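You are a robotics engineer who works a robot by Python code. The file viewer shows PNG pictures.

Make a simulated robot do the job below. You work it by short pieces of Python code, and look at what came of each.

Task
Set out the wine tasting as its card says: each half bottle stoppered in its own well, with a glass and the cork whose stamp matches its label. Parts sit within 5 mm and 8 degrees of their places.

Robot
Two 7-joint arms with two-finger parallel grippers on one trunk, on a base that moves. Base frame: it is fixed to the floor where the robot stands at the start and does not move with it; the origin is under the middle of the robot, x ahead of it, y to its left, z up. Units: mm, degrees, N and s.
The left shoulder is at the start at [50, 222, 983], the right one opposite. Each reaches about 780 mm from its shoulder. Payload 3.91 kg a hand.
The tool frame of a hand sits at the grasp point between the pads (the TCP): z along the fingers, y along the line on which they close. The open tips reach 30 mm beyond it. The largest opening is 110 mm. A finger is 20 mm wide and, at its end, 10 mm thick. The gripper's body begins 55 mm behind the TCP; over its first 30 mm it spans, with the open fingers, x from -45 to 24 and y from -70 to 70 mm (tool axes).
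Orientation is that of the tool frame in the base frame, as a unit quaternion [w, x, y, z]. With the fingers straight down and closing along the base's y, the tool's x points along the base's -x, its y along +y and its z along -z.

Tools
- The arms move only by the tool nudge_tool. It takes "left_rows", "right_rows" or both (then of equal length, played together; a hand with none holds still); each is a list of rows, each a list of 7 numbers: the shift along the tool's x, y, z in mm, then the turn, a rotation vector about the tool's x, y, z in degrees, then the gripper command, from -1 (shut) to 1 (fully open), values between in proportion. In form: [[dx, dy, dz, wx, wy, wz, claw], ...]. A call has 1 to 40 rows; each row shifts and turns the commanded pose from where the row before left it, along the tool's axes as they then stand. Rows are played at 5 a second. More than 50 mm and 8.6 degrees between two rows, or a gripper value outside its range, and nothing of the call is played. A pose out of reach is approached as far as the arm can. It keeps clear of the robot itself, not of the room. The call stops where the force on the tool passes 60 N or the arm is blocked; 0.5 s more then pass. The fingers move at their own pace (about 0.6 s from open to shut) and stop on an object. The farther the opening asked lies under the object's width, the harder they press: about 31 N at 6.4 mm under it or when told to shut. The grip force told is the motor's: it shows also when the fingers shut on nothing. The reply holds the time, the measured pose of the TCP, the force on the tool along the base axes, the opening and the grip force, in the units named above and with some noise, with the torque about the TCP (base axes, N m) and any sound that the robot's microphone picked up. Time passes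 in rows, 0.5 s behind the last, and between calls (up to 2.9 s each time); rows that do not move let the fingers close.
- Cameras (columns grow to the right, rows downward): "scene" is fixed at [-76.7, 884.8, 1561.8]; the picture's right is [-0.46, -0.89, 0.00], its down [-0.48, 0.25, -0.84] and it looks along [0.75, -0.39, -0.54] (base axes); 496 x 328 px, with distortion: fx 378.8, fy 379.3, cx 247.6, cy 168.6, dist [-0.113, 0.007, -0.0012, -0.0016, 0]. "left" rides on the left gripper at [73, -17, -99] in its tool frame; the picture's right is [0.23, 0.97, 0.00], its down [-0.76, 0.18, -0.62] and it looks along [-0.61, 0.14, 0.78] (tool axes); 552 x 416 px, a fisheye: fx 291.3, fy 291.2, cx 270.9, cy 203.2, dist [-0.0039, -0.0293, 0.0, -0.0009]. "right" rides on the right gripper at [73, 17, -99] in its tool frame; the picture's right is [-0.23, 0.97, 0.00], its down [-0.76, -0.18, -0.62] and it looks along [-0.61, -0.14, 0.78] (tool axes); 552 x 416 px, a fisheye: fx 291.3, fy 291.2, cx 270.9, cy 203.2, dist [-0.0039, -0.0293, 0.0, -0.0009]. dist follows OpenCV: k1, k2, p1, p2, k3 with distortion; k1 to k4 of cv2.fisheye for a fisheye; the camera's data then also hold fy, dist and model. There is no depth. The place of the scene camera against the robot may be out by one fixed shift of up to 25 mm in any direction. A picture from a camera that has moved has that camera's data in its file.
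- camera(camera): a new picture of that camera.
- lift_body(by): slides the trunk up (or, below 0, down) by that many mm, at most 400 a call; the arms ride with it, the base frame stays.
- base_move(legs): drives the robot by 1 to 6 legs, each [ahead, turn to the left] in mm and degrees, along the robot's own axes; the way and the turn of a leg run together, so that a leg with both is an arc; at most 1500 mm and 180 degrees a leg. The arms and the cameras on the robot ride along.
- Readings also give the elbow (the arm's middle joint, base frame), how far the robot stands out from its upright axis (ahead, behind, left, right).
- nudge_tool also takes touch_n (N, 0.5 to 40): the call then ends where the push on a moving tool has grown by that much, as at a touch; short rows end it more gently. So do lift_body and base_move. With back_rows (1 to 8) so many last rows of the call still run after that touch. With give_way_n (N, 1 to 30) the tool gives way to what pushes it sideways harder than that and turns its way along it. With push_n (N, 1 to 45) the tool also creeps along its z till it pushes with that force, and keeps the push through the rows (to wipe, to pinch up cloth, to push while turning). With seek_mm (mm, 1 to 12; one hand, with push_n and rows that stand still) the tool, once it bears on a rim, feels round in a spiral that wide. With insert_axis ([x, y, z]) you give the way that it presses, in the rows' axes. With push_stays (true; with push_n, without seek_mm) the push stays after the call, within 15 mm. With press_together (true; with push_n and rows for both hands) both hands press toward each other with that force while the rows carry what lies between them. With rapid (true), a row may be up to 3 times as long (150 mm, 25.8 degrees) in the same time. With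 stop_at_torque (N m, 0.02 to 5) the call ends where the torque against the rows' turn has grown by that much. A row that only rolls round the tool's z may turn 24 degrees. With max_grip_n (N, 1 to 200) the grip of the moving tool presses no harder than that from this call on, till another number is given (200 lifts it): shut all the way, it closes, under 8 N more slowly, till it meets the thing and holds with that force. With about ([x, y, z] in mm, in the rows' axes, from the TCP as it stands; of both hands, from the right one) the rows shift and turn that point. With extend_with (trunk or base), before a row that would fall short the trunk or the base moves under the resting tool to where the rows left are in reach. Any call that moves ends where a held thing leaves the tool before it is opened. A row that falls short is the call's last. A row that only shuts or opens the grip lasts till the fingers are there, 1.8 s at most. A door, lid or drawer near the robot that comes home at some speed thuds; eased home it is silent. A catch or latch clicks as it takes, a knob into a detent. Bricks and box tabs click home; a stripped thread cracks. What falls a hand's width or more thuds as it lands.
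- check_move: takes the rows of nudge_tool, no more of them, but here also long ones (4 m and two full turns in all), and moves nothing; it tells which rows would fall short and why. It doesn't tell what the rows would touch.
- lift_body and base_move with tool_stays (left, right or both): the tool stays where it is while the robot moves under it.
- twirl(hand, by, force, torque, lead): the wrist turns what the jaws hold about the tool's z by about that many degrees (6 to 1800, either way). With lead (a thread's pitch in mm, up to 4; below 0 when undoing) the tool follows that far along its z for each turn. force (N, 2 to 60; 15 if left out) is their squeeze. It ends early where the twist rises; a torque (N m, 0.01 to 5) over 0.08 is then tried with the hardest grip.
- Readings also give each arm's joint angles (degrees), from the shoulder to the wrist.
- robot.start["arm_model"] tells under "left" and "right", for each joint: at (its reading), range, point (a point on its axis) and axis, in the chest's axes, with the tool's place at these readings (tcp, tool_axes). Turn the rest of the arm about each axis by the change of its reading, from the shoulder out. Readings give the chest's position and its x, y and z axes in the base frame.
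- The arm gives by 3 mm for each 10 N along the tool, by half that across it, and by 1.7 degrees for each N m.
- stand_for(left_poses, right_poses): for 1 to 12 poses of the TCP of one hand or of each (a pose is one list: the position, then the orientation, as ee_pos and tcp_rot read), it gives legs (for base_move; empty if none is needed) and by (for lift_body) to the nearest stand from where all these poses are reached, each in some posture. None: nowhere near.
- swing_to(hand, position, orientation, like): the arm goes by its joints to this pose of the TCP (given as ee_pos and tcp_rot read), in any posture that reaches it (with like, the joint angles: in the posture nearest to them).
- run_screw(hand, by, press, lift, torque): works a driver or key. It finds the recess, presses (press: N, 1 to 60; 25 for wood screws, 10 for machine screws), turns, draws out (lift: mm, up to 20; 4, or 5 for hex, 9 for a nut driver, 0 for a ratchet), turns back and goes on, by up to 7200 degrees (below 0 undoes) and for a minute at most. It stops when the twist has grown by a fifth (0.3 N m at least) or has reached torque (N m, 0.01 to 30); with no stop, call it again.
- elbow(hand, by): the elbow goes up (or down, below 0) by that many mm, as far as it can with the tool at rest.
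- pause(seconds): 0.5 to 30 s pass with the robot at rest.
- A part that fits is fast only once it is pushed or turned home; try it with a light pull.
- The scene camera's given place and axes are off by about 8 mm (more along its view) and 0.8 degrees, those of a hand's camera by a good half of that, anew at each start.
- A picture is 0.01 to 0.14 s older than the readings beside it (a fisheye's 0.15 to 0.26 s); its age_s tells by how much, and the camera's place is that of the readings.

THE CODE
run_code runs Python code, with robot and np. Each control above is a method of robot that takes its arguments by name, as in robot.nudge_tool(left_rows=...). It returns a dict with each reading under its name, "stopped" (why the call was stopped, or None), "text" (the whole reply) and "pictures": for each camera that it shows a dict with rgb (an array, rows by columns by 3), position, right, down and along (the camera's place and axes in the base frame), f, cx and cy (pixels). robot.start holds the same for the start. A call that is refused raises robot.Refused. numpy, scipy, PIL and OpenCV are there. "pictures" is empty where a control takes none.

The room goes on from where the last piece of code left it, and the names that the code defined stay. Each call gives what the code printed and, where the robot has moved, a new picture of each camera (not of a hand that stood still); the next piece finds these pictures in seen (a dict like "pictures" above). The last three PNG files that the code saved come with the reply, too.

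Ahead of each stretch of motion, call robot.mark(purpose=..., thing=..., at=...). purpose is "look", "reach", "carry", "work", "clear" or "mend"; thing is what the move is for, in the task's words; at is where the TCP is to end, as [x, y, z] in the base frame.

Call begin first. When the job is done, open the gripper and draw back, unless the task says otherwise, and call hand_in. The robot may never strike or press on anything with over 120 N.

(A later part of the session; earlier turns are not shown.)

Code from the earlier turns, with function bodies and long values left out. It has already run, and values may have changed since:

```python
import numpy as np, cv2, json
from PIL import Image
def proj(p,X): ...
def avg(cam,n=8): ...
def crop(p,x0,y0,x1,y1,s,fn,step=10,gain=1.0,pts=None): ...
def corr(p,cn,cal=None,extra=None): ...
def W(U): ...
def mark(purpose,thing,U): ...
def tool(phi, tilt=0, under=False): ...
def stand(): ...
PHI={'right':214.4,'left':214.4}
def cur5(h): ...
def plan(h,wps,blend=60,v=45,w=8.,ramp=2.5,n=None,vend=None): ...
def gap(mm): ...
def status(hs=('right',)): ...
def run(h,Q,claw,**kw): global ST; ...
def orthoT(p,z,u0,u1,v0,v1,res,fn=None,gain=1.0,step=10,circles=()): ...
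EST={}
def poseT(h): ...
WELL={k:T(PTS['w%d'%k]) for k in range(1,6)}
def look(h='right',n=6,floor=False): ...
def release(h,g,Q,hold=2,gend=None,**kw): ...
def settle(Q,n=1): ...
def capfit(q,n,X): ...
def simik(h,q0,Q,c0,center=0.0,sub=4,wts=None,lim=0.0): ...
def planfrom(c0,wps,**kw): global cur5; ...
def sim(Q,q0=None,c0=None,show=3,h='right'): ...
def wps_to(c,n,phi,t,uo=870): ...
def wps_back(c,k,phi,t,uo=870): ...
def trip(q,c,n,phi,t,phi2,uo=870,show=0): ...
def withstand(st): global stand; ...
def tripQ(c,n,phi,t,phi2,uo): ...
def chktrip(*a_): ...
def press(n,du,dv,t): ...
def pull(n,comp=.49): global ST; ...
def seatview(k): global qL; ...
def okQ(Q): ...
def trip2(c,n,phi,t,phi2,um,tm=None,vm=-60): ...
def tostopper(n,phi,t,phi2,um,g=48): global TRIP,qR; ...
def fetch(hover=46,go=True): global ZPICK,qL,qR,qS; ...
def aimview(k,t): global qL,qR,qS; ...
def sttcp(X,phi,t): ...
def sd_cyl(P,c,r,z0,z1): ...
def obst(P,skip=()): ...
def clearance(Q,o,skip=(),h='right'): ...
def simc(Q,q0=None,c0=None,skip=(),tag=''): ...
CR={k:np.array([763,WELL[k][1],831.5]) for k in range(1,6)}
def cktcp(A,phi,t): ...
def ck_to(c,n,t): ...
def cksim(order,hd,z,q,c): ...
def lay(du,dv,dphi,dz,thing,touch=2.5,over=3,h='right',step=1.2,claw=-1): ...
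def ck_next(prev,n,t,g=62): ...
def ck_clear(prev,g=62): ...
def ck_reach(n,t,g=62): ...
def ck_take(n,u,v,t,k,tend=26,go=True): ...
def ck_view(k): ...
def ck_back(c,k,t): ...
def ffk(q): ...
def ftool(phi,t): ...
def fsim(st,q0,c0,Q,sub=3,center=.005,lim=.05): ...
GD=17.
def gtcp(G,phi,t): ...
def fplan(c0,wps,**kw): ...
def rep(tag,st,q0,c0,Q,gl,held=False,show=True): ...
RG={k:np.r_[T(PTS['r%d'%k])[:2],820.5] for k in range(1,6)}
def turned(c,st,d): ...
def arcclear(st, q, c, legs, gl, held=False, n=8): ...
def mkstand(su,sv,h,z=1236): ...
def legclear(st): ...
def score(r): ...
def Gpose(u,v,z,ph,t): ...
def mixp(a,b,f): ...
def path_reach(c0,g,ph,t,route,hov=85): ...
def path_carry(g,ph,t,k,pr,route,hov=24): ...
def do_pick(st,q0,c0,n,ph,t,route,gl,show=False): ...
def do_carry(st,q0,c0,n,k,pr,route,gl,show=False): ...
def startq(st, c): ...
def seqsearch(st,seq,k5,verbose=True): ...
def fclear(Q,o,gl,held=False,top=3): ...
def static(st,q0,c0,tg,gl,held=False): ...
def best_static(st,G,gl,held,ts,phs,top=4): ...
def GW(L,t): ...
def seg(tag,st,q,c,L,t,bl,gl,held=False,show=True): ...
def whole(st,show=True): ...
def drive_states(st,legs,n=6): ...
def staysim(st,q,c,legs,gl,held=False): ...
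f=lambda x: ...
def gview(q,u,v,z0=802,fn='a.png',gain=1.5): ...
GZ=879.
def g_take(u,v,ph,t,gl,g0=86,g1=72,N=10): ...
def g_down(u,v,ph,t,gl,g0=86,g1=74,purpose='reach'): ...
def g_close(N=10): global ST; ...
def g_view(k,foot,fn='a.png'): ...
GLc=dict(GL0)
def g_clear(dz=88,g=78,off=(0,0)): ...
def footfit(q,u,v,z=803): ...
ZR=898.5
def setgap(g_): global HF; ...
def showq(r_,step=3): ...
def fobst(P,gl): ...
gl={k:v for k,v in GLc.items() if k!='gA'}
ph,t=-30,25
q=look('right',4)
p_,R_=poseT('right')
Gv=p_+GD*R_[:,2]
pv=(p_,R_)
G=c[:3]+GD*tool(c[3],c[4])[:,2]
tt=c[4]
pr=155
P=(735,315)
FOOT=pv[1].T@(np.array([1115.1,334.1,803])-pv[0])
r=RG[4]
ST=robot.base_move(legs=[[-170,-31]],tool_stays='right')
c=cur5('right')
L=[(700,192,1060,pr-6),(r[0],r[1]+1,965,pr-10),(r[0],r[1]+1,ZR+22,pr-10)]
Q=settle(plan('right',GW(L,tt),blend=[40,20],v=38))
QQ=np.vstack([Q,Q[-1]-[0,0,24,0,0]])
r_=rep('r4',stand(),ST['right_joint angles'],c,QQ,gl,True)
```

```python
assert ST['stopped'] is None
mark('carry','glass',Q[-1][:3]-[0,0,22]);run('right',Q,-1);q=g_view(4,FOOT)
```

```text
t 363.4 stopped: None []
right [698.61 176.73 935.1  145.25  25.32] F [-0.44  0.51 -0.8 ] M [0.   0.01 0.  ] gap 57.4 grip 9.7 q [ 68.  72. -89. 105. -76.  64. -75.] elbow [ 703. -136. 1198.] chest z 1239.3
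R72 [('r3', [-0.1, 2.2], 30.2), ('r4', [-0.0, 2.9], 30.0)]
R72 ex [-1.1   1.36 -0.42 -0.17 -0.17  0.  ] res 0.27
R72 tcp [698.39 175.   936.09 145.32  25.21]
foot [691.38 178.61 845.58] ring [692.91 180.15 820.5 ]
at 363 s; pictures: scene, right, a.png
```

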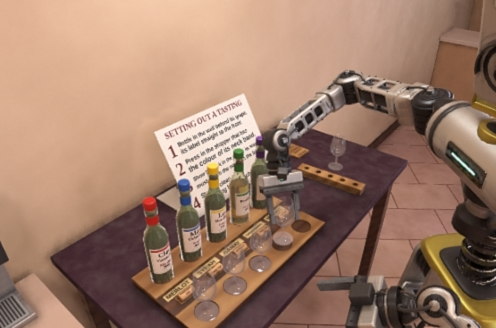

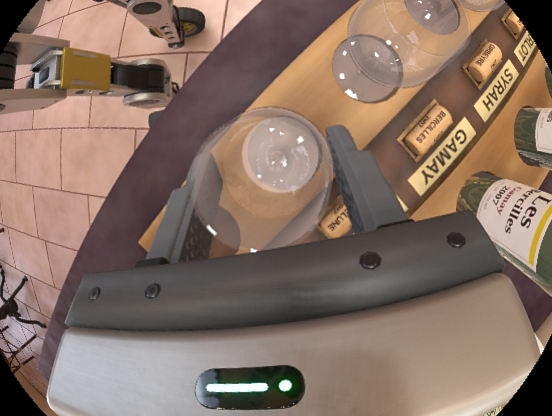

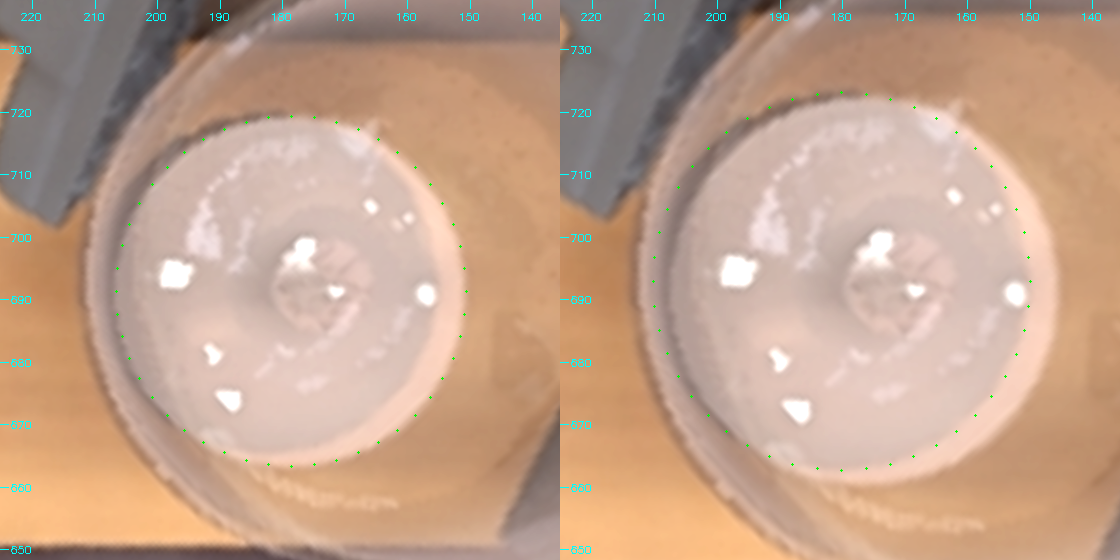

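```python
lay(1.5,1.5,0,23,'glass',touch=2,over=4)
q=g_view(4,FOOT)
```

```text
t 365.7 stopped: stopped in row 9 (right hand): the force on the tool changed by as much as was asked; the commanded pose now lies on the row's line, as far along as the tool got []
right [699.76 178.74 913.1  145.26  25.26] F [0.08 0.19 1.3 ] M [-0.01  0.03  0.  ] gap 57.4 grip 9.1 q [ 66.  71. -90. 103. -78.  61. -76.] elbow [ 702. -132. 1192.] chest z 1239.3
went down 22.0
R73 [('r3', [0.3, 1.0], 30.3), ('r4', [0.3, 1.8], 30.3)]
R73 ex [-0.87  0.79 -0.75 -0.07 -0.11 -0.02] res 0.21
R73 tcp [699.82 177.75 914.41 145.26  25.18]
foot [693.31 182.01 823.89] ring [692.91 180.15 820.5 ]
at 366 s; pictures: scene, right, a.png
```

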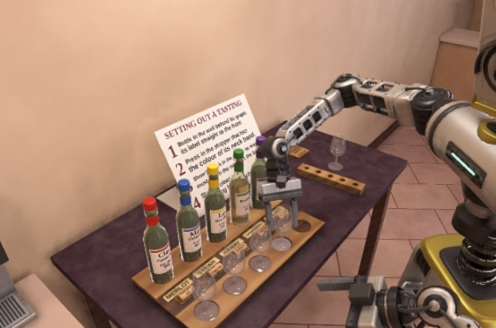

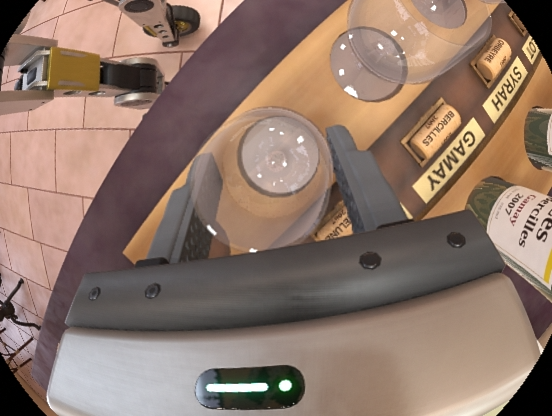

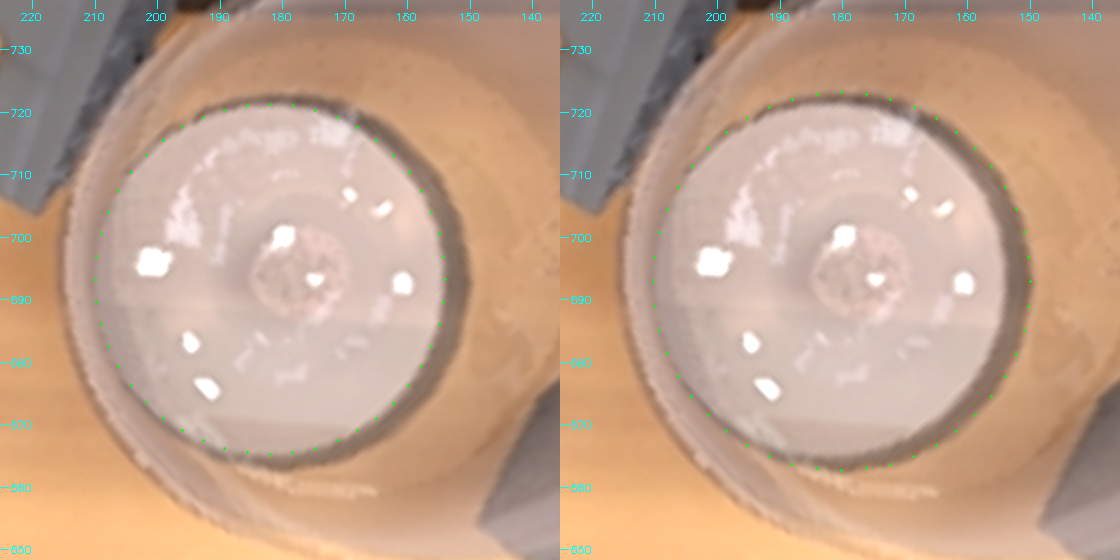

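```python
EST.pop('right',None);c=cur5('right');z0=c[2]
Q=np.array([c+[-.2,-.9,.3,0,0],c+[-.3,-1.8,.3,0,0],c+[-.3,-1.8,-.6,0,0],c+[-.3,-1.8,-1.5,0,0],c+[-.3,-1.8,-2.4,0,0]])
mark('carry','glass',Q[2][:3]);run('right',Q,-1,touch_n=2.5);print(cur5('right')[2]-z0)
q=g_view(4,FOOT)
```

```text
t 367.2 stopped: stopped in row 5 (right hand): the force on the tool changed by as much as was asked; the commanded pose now lies on the row's line, as far along as the tool got []
right [699.01 177.97 912.8  145.33  25.34] F [0.28 0.42 0.1 ] M [ 0.04 -0.01  0.02] gap 57.4 grip 9.6 q [ 66.  71. -90. 103. -77.  61. -76.] elbow [ 702. -132. 1192.] chest z 1239.3
-0.3000000000000682
R74 [('r3', [-0.1, 0.9], 30.2), ('r4', [-0.2, 1.7], 30.1)]
R74 ex [-0.65  0.97 -0.71 -0.1  -0.07 -0.03] res 0.25
R74 tcp [699.63 176.76 913.92 145.24  25.15]
foot [693.13 180.93 823.4 ] ring [692.91 180.15 820.5 ]
at 367 s; pictures: scene, a.png
```

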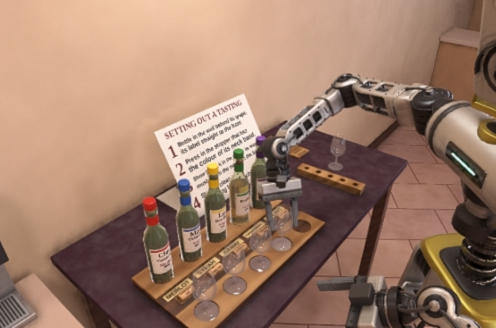

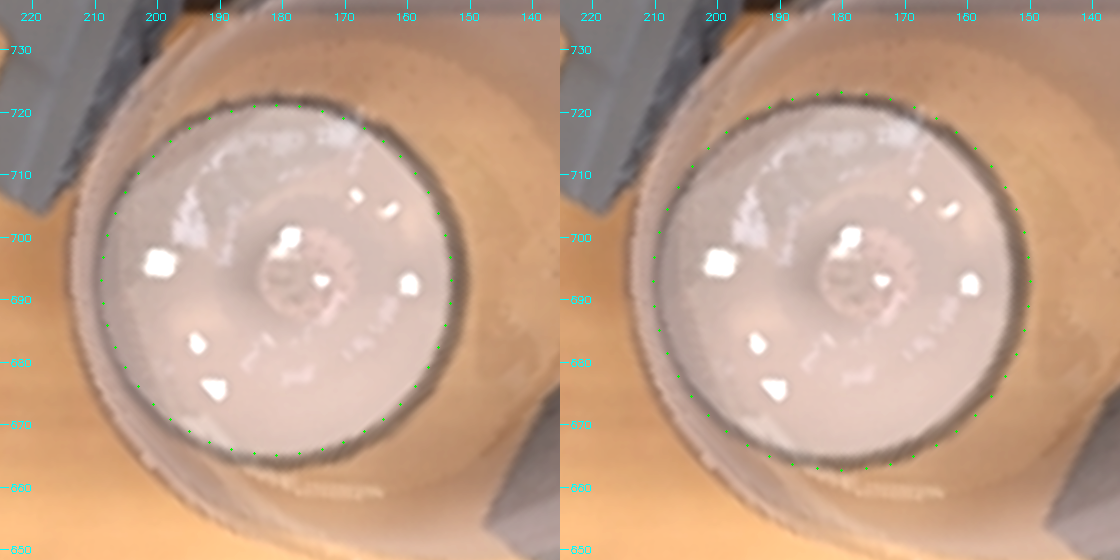

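```python
EST.pop('right',None);ps=corr(avg('scene',6),'scene');orthoT(ps,803,720,880,-400,-240,.3,'c.png',gain=1.5,step=20,circles=[(800,-322,28)])
GLc.pop('gA',None);GLc['p4']=RG[4]+[0,0,1];GLc['g5']=np.array([800,-322,802.]);gl={k:v for k,v in GLc.items() if k!='g5'};g=GLc['g5'];ph,t=90,0
p0=g_clear(g=74,off=(0,-1));orthoT(p0,823,650,740,135,330,.25,'b.png',gain=1.2)
assert ST['stopped'] is None
setgap(86);c=cur5('right');L5=[(703,110,1005,135,19),(790,-280,1000,ph+3,1),(g[0],g[1],970,ph)]
Q=settle(plan('right',GW(L5,t),blend=[40,35],w=7.8));r_=rep('reach',stand(),ST['right_joint angles'],c,Q,GLc)
m=okQ(np.vstack([Q,gtcp((g[0],g[1],925),ph,t),gtcp((g[0],g[1],GZ),ph,t)]));assert m=='ok' and r_[3][0][0]>18 and r_[1]<1,m
mark('reach','glass',gtcp((g[0],g[1],GZ),ph,t)[:3]);run('right',Q,list(np.linspace(gap(74),gap(88),len(Q))))
q=look('right',8);gview(q,g[0],g[1])
```

```text
t 369.6 stopped: None []
right [ 698.44  176.04 1003.2   145.03   25.43] F [0.37 0.39 0.1 ] M [ 0.02 -0.01 -0.02] gap 74.4 grip 0.1 q [ 73.  75. -83. 110. -73.  73. -70.] elbow [ 702. -148. 1216.] chest z 1239.3
reach 15 err 0.0 marg [97 22 49 23 87 41 79] end [ 67 120 -98  76 -71  66 -93] el [ 535 -289 1288] [(24.1, 'hand-p4', 0), (29.9, 'hand-g5', 13), (36.3, 'hand-b4', 0)]
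t 373.3 stopped: None []
right [ 800.62 -320.36  985.9    89.87    0.19] F [-0.24 -0.33 -0.3 ] M [-0.02 -0.02 -0.01] gap 88.0 grip 0.1 q [  75.  121. -100.   77.  -77.   70.  -92.] elbow [ 527. -298. 1272.] chest z 1241.3
R75 []
R75 tcp [ 799.02 -320.85  986.     89.99    0.12]
at 373 s; pictures: scene, right, c.png, b.png, a.png
```

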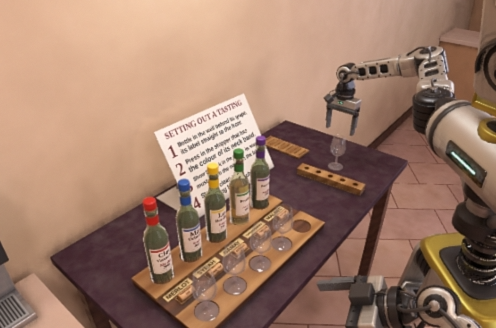

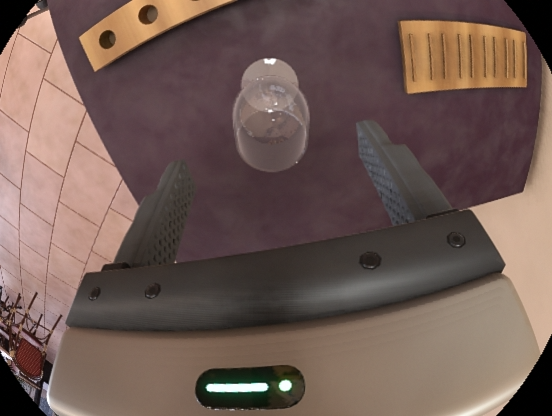

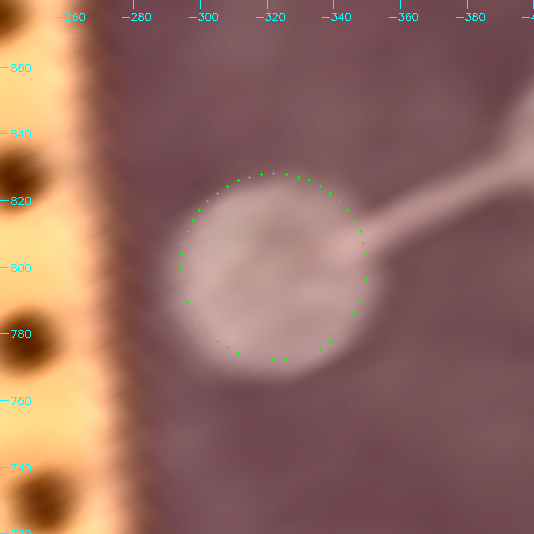

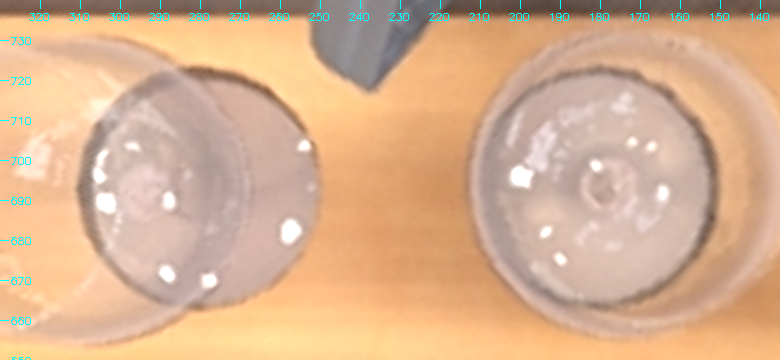

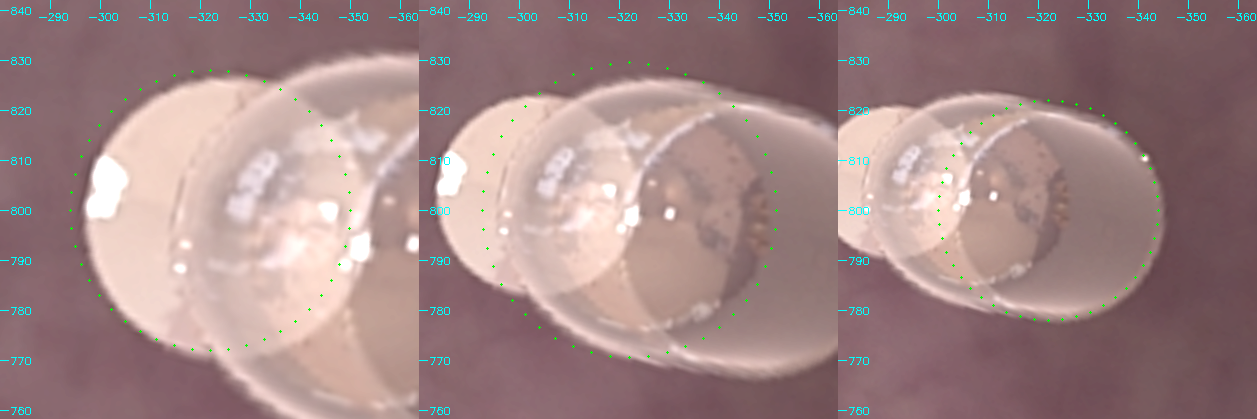

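```python
crop(q,220,45,325,185,6,'b.png',gain=1.6,step=0)
if g_down(798.6,-325,ph,t,gl,g0=88,g1=74):
    q=look('right',3);p_,R_=poseT('right');Gv=p_+GD*R_[:,2];print(Gv);gview(q,Gv[0],Gv[1])
```

```text
down 8 err 0.0 marg [92 27 26 67 88 47 76] end [  78  112 -121   69  -67   54  -96] el [ 566 -280 1251] [(201.5, 'hand-card', 7), (260.8, 'wrist-card', 7), (277.8, 'hand-b5', 7)]
t 377.4 stopped: None []
right [ 801.14 -326.73  895.5    89.87   -0.22] F [ 1.07 -0.55  0.3 ] M [ 0.01 -0.02 -0.01] gap 75.9 grip 0.0 q [  82.  112. -122.   68.  -70.   56.  -96.] elbow [ 565. -280. 1240.] chest z 1239.3
R76 []
R76 tcp [ 801.46 -325.98  895.54   89.97   -0.29]
[ 801.39 -326.06  878.54]
at 377 s; pictures: scene, right, b.png, a.png
```

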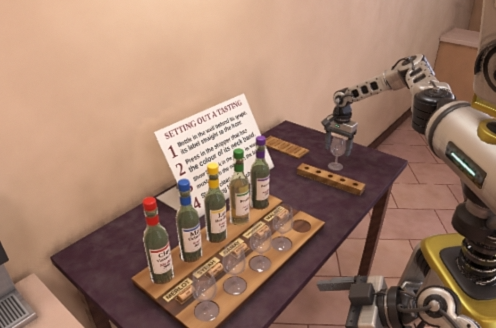

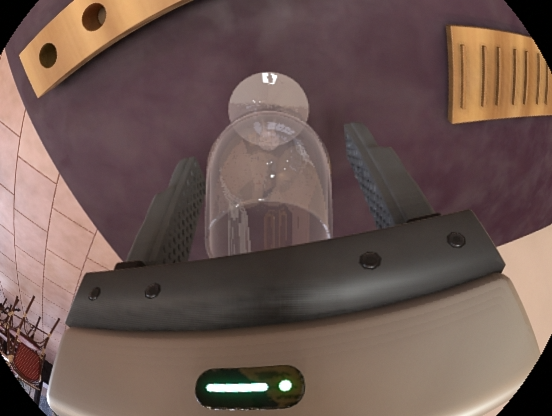

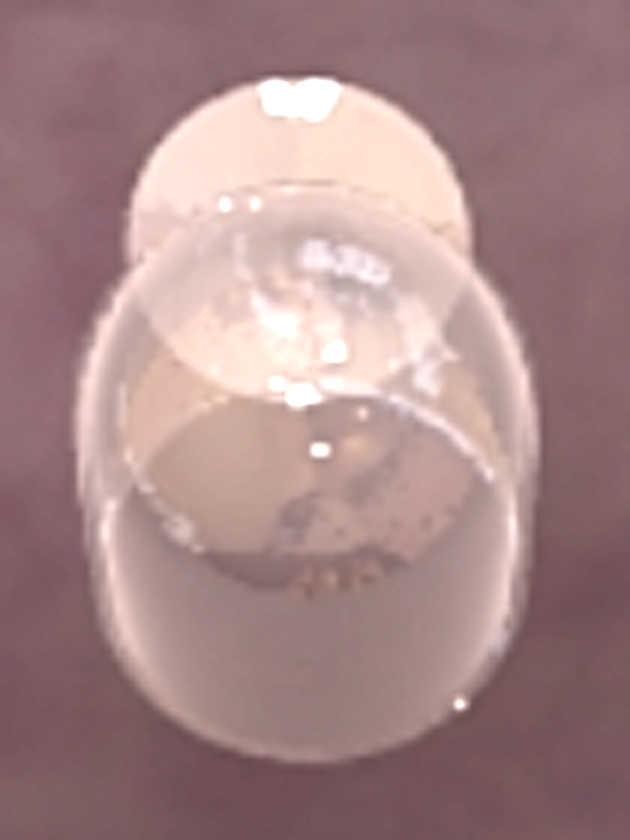

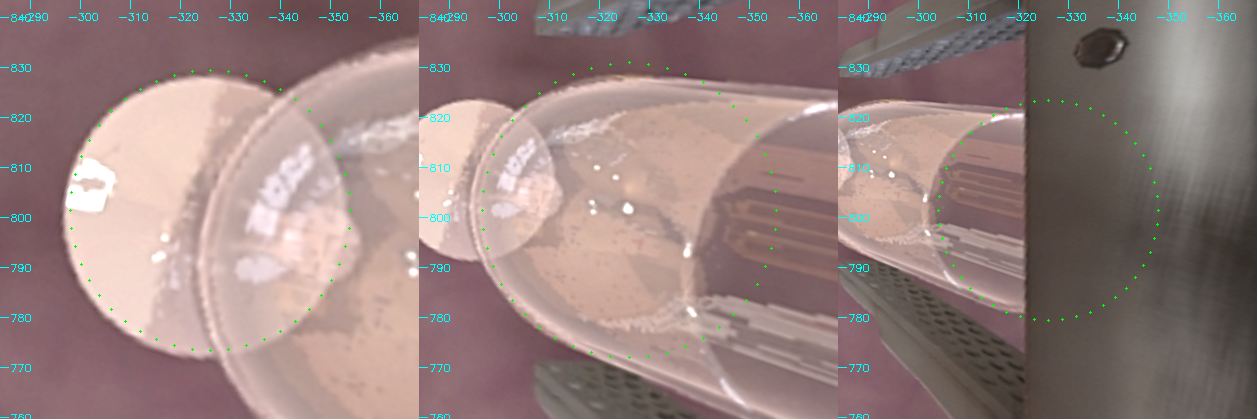

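```python
g_close(10)
q=look('right',4);p_,R_=poseT('right');Gv=p_+GD*R_[:,2];print(Gv);gview(q,Gv[0],Gv[1]);pv=(p_,R_);EST.pop('right',None)
c=cur5('right');G=c[:3]+GD*tool(c[3],c[4])[:,2];tt=c[4];setgap(72);r=RG[5]
L=[(G[0]-2,G[1]+4,950,ph),(r[0]+6,r[1]-30,950,ph),(r[0],r[1]+1,935,ph),(r[0],r[1]+1,ZR+21,ph)]
Q=settle(plan('right',GW(L,tt),blend=[32,40,10],v=42));QQ=np.vstack([Q,Q[-1]-[0,0,23,0,0]]);r_=rep('r5',stand(),ST['right_joint angles'],c,QQ,gl,True);print(okQ(QQ));print(Q.round())
```

```text
t 379.3 stopped: None []
right [ 801.17 -326.64  895.5    90.03   -0.22] F [-0.47  0.95  0.1 ] M [0.02 0.   0.02] gap 56.6 grip 9.0 q [  82.  112. -122.   68.  -71.   56.  -96.] elbow [ 565. -280. 1240.] chest z 1239.3
R77 []
R77 tcp [ 801.42 -325.88  895.46   89.99   -0.3 ]
[ 801.35 -325.97  878.46]
r5 17 err 0.0 marg [89 25 28 15 54 40 77] end [  56   83  -84  124 -110   70    0] el [ 673 -185 1210] [(39.2, 'glass-p4', 14), (43.6, 'hand-p4', 16), (62.4, 'hand-b5', 16)]
ok
[[ 801. -326.  903.   90.   -0.]
 [ 800. -325.  927.   90.   -0.]
 [ 796. -312.  962.   90.   -0.]
 [ 786. -275.  967.   90.   -0.]
 [ 776. -237.  967.   90.   -0.]
 [ 766. -199.  967.   90.   -0.]
 [ 756. -161.  967.   90.   -0.]
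 [ 746. -123.  967.   90.   -0.]
 [ 735.  -85.  967.   90.   -0.]
 [ 725.  -48.  967.   90.   -0.]
 [ 715.  -10.  967.   90.   -0.]
 [ 705.   28.  967.   90.   -0.]
 [ 696.   66.  960.   90.   -0.]
 [ 693.   81.  944.   90.   -0.]
 [ 693.   82.  936.   90.   -0.]
 [ 693.   82.  936.   90.   -0.]]
at 379 s; pictures: scene, right, a.png
```

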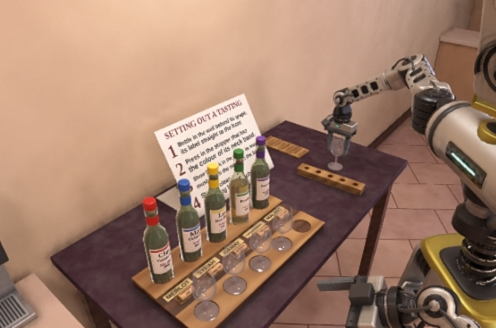

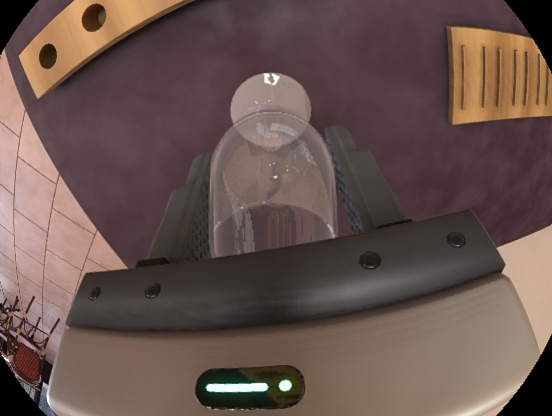

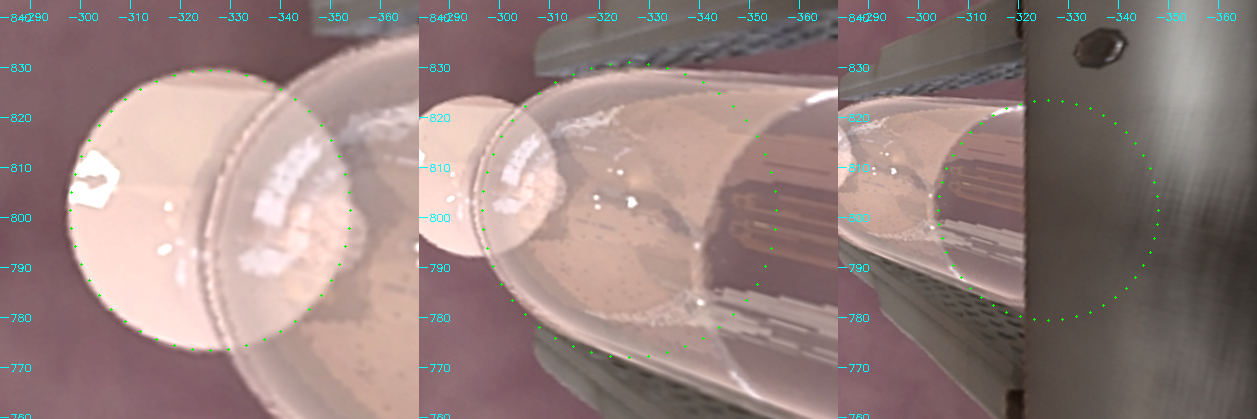

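```python
FOOT=pv[1].T@(np.array([801.5,-325.7,803])-pv[0]);print(FOOT)
mark('carry','glass',Q[-1][:3]-[0,0,21]);run('right',Q,-1);q=g_view(5,FOOT)
```

```text
[ 0.66  0.49 92.46]
t 382.8 stopped: None []
right [693.35  82.47 935.2   89.88  -0.25] F [-0.89  0.47 -0.5 ] M [-0.   -0.01  0.  ] gap 56.6 grip 9.2 q [  66.   84.  -90.  126. -107.   72.   -0.] elbow [ 672. -189. 1220.] chest z 1241.2
R78 []
R78 tcp [692.46  84.22 935.93  89.93  -0.32]
foot [692.87  84.36 843.47] ring [692.96  80.45 820.5 ]
at 383 s; pictures: scene, right, a.png
```

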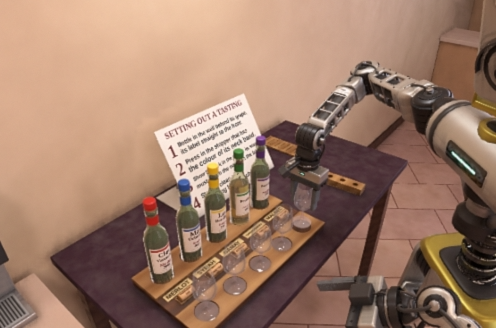

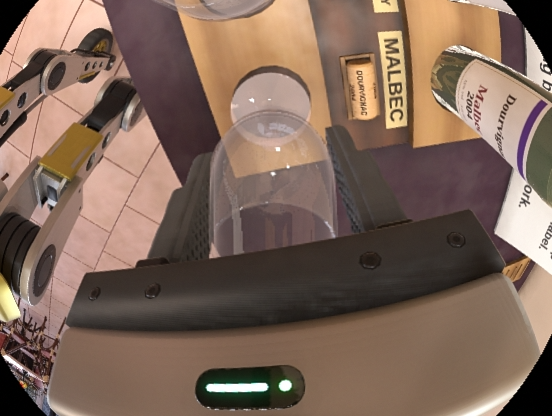

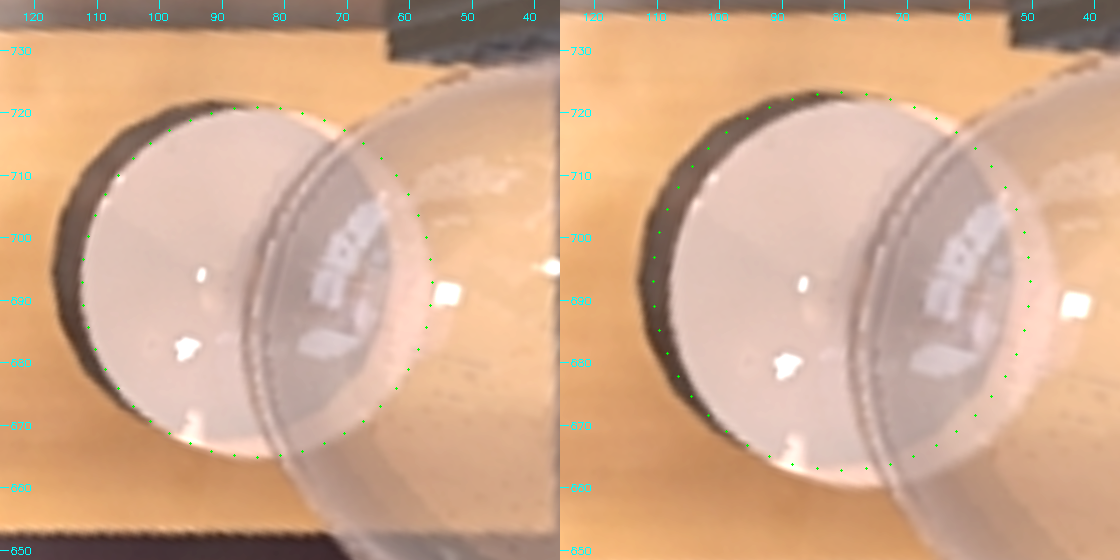

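```python
lay(.6,-1.5,0,20.7,'glass',touch=2,over=4)
q=g_view(5,FOOT)
```

```text
t 385.0 stopped: stopped in row 9 (right hand): the force on the tool changed by as much as was asked; the commanded pose now lies on the row's line, as far along as the tool got []
right [693.27  79.91 915.1   89.97  -0.25] F [ 1.04  0.44 -0.7 ] M [-0.01  0.    0.05] gap 56.6 grip 9.1 q [  63.   83.  -92.  124. -109.   69.    0.] elbow [ 674. -187. 1215.] chest z 1241.1
went down 20.100000000000023
R79 [('r5', [0.9, 1.0], 30.2)]
R79 ex [-0.37  0.6   0.17 -0.13 -0.07 -0.02] res 0.06
R79 tcp [693.01  80.29 915.74  90.03  -0.45]
foot [693.38  80.22 823.28] ring [692.96  80.45 820.5 ]
at 385 s; pictures: scene, right, a.png
```

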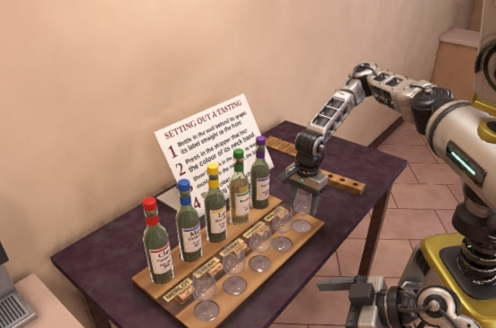

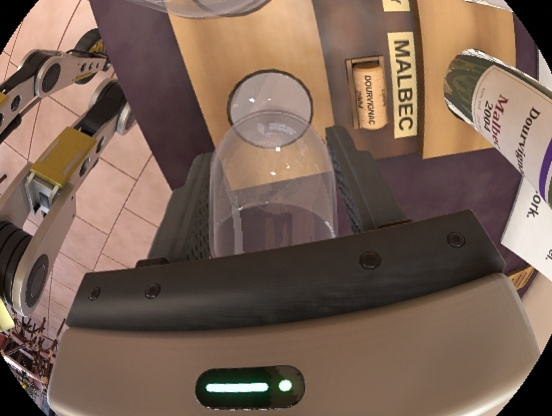

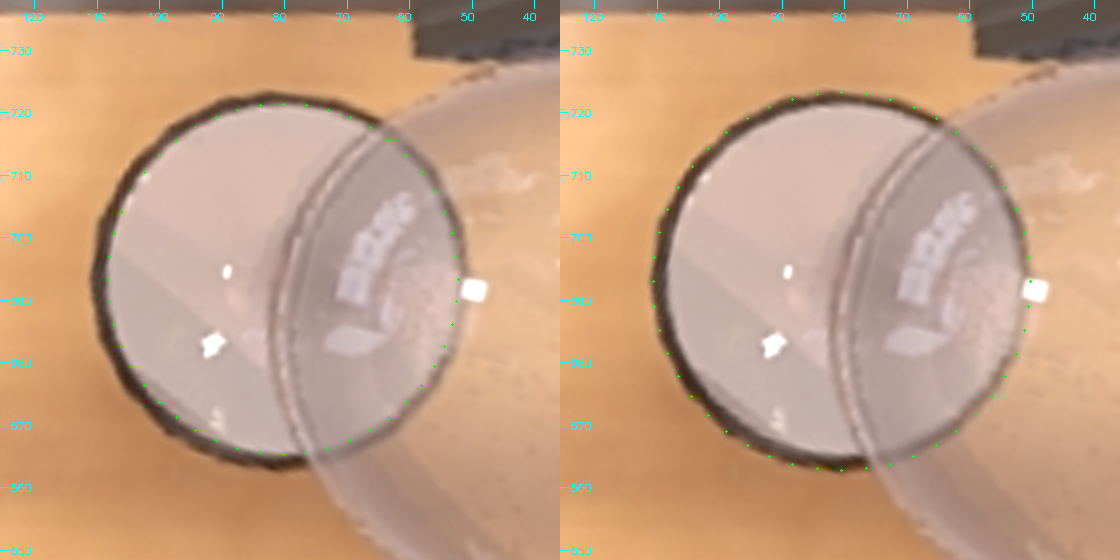

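```python
EST.pop('right',None);c=cur5('right');GLc.pop('g5',None);GLc['p5']=RG[5]+[0,0,1];setgap(100)
e=np.array([690,10,1100,88,22.]);Q=settle(plan('right',[c+[0,0,112,0,0],e],blend=25,v=30,w=5,ramp=2));r_=rep('back',stand(),ST['right_joint angles'],c,Q[4:],GLc);m=okQ(Q);assert m=='ok' and r_[1]<1,m
mark('clear','glass',e[:3]);release('right',84,Q,hold=3,gend=110)
q=look('right',8);crop(q,0,0,552,416,2,'a.png',step=0,gain=1.2)
ps=corr(avg('scene',10),'scene');crop(ps,120,120,340,328,5,'b.png',step=0,gain=1.3)
pl=avg('left',10);im=crop(pl,0,0,300,200,4,None,step=0,gain=1.5);Image.fromarray(im[::-1,::-1]).save('c.png')
```

```text
back 7 err 0.0 marg [ 88  25  67   9  72  31 141] end [ 82 122 -76 135 -71  72 -31] el [ 522 -297 1266] [(56.3, 'hand-p5', 0), (75.6, 'hand-b5', 0), (97.6, 'hand-p4', 0)]
t 388.4 stopped: None []
right [ 688.84   10.07 1099.8    88.25   22.01] F [0.3  0.74 0.  ] M [-0.02  0.01  0.01] gap 109.7 grip 0.1 q [ 84. 122. -77. 135. -72.  74. -30.] elbow [ 522. -297. 1257.] chest z 1238.2
R80 [('r4', [-0.4, 0.6], 30.4), ('r5', [-0.5, 0.9], 30.4)]
R80 ex [ 0.16  0.19 -0.02 -0.06  0.06  0.02] res 0.12
R80 tcp [ 687.94    9.88 1099.5    88.24   21.89]
at 388 s; pictures: scene, right, a.png, b.png, c.png
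```

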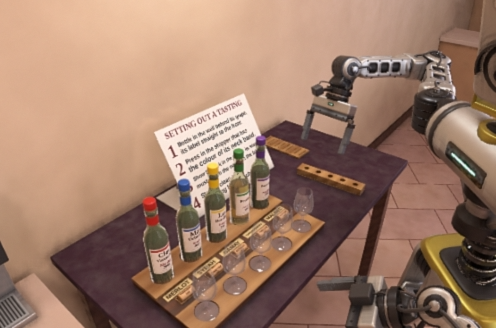

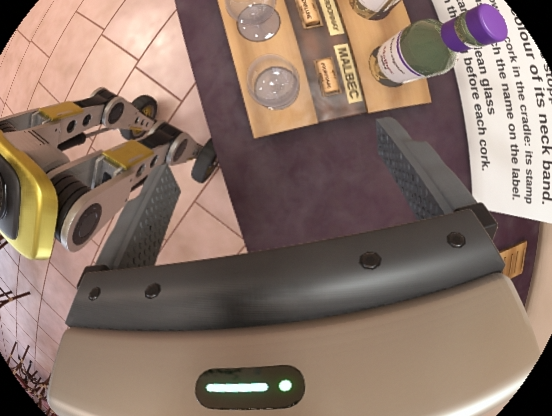

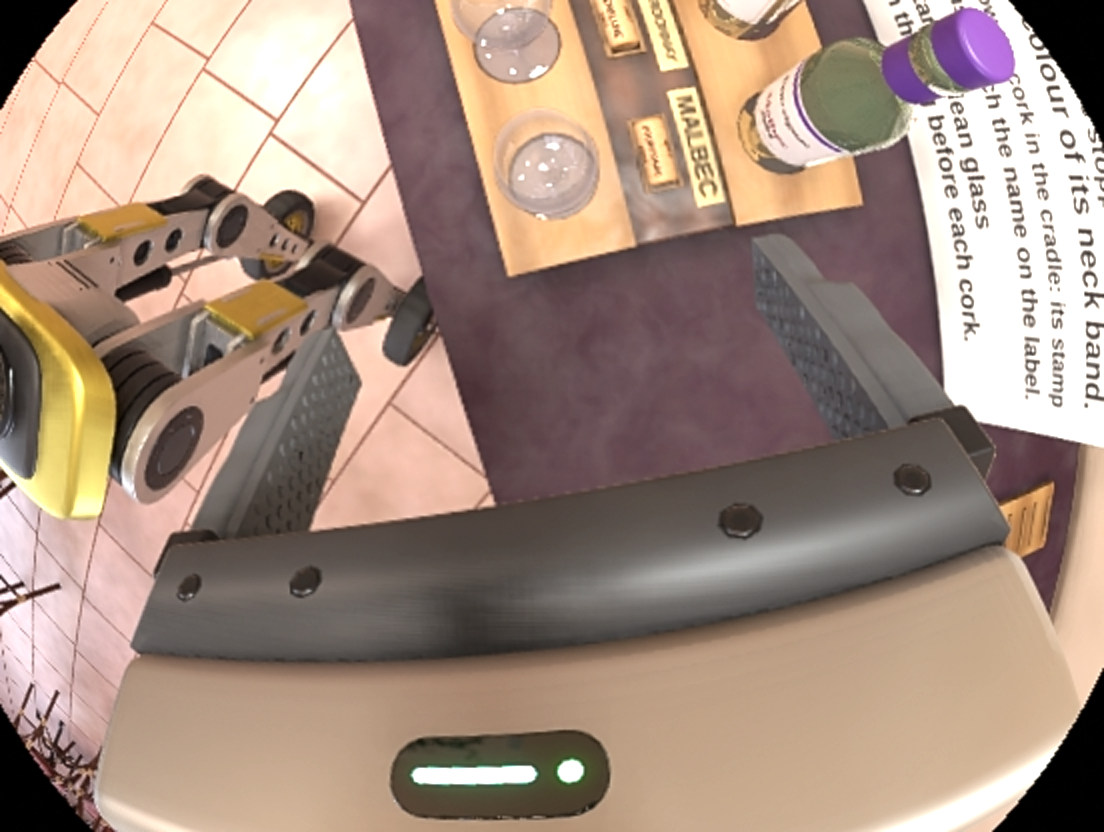

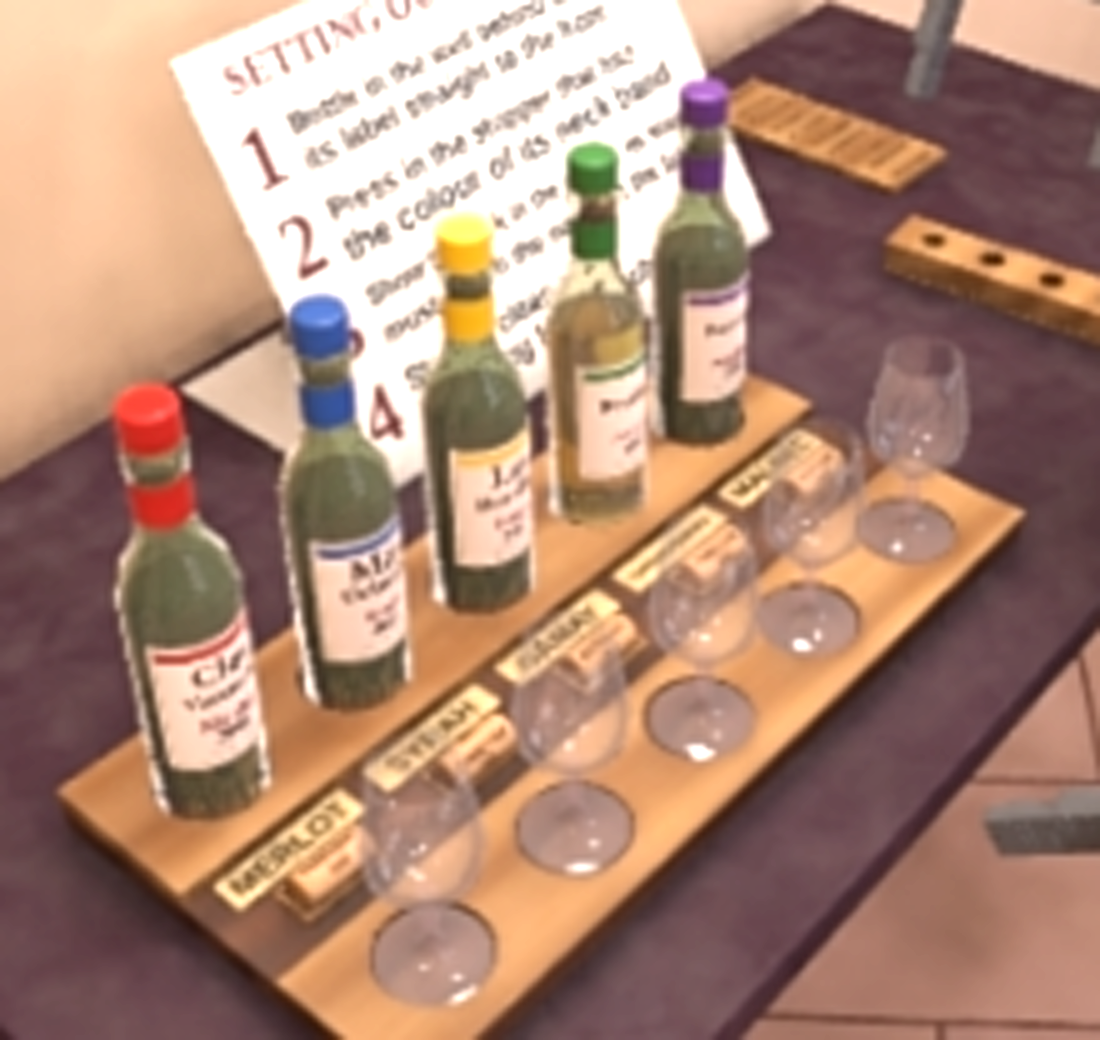

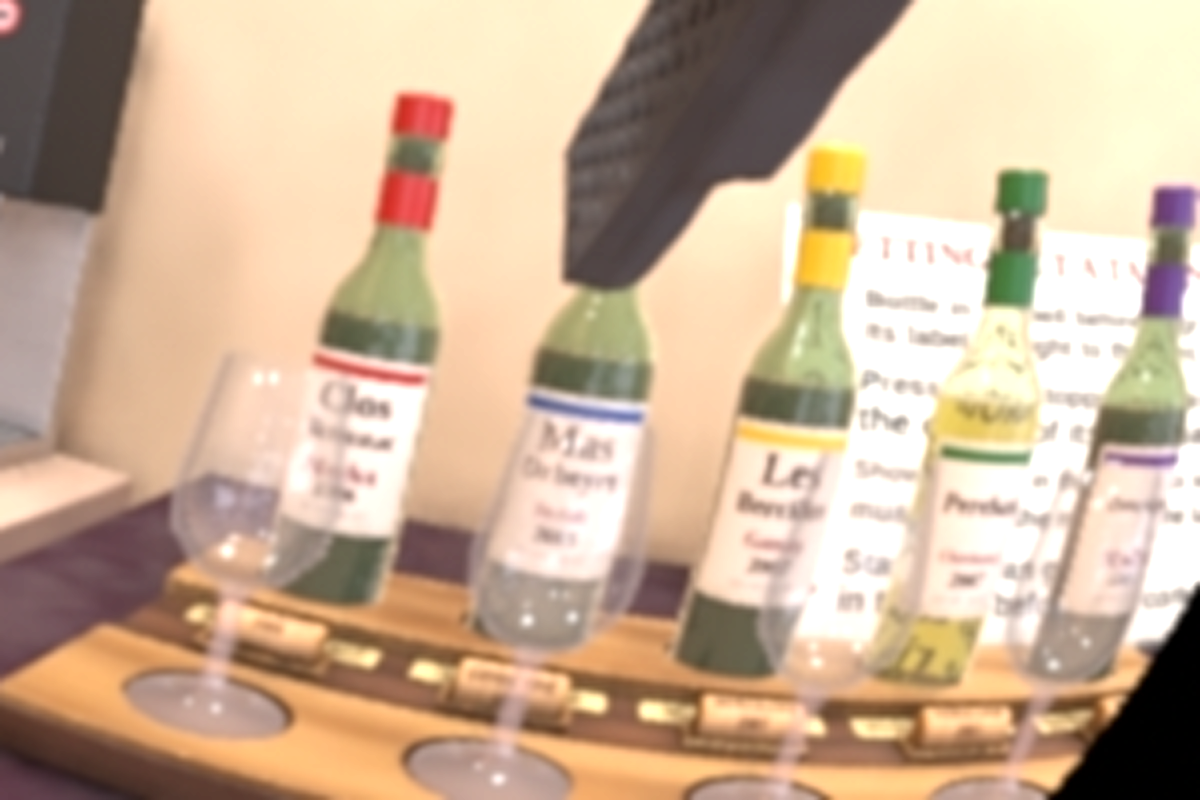

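```python
an=np.linspace(0,2*np.pi,20,endpoint=False);P=[]
circ=lambda u,v,z,r:np.c_[u+r*np.cos(an),v+r*np.sin(an),np.full(20,z)]
for k in range(1,6):
    P+=[circ(*WELL[k][:2],1067,14),circ(*RG[k][:2],823,30.2),circ(*RG[k][:2],952.5,20.5),np.array([[764.3,CR[k][1]+d,831] for d in(-22,0,22)])]
crop(ps,130,135,330,328,6,'a.png',step=0,gain=1.25,pts=proj(ps,W(np.vstack(P))))
orthoT(q,826,650,900,20,230,.25,'b.png',gain=1.1,step=20,circles=[(*RG[k][:2],30.2) for k in(4,5)])
```

```text
at 388 s; pictures: a.png, b.png
```

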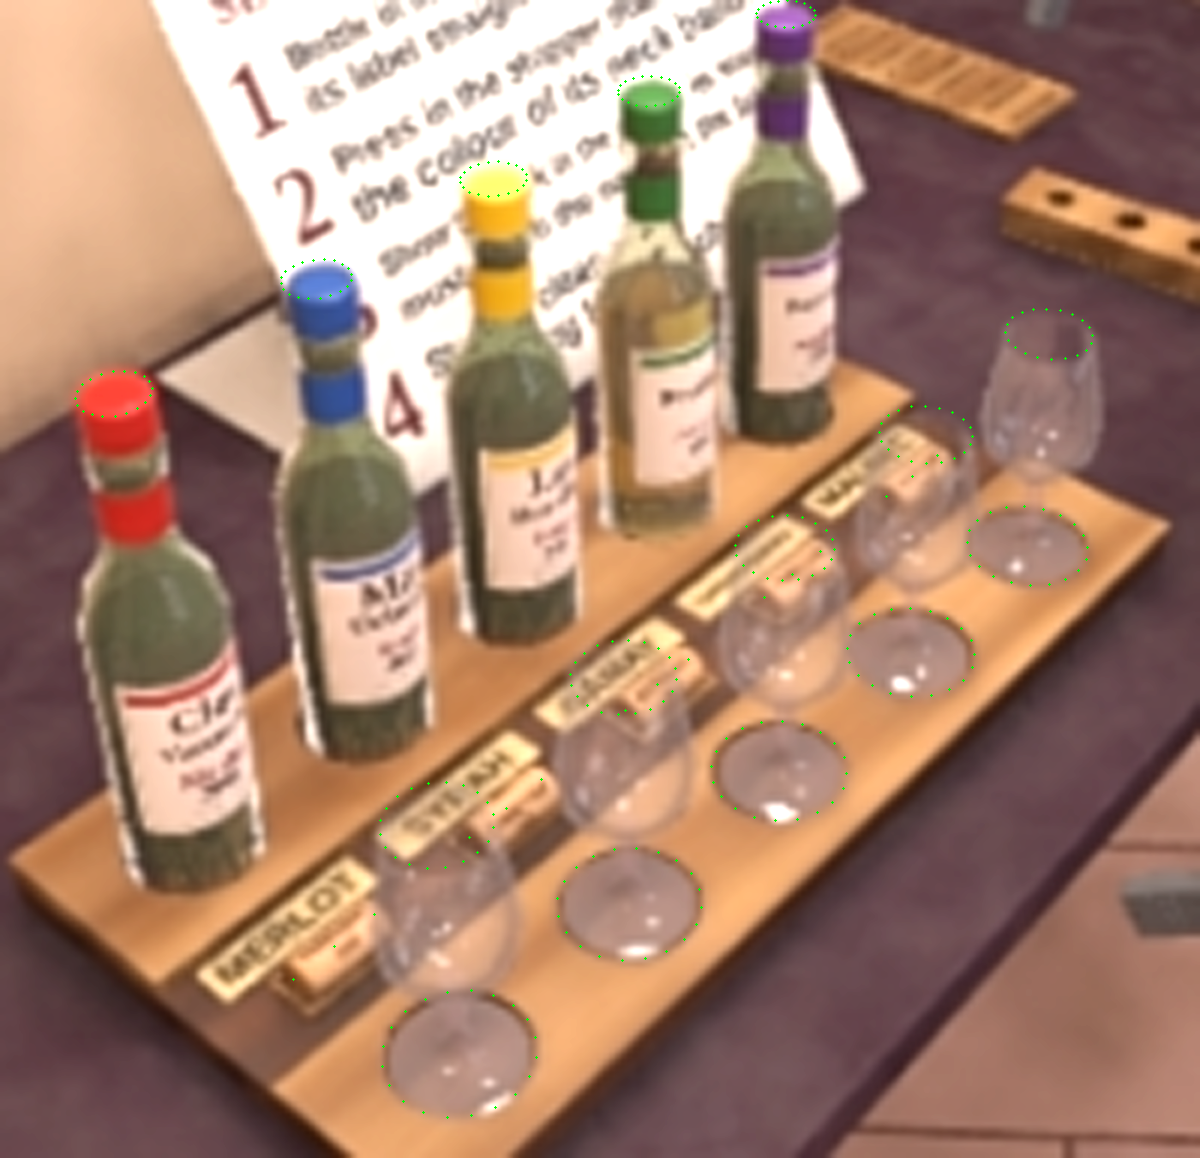

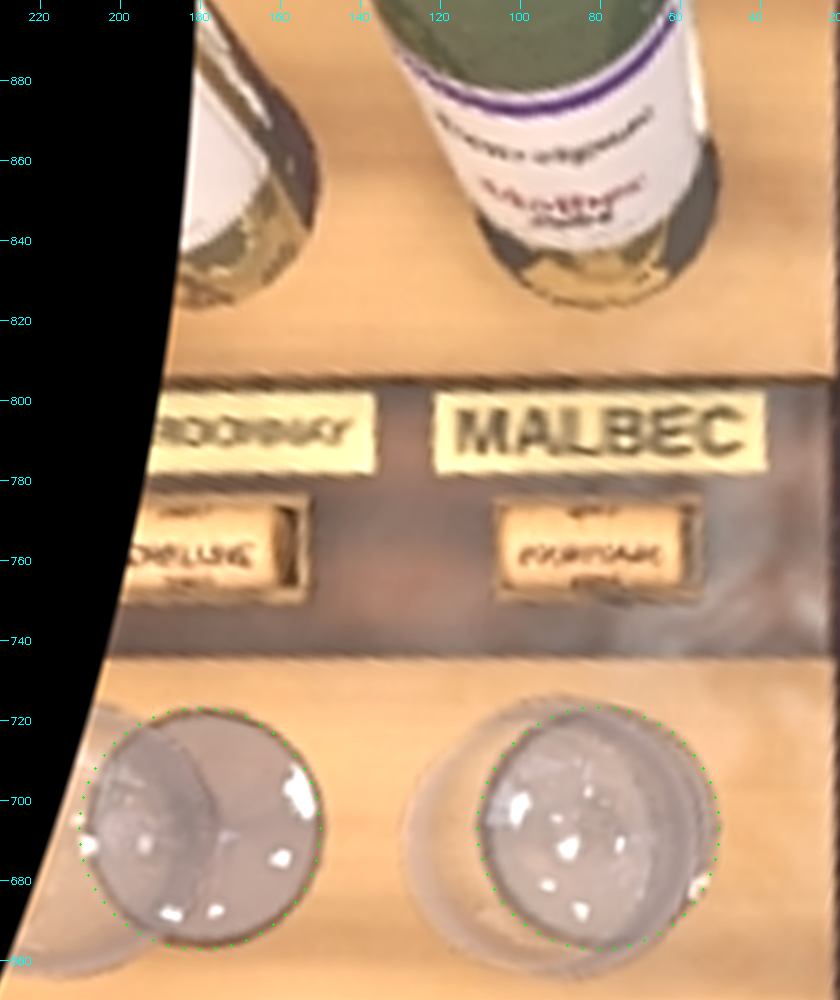

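Request:
hand_in()

```text
Handed in.
```

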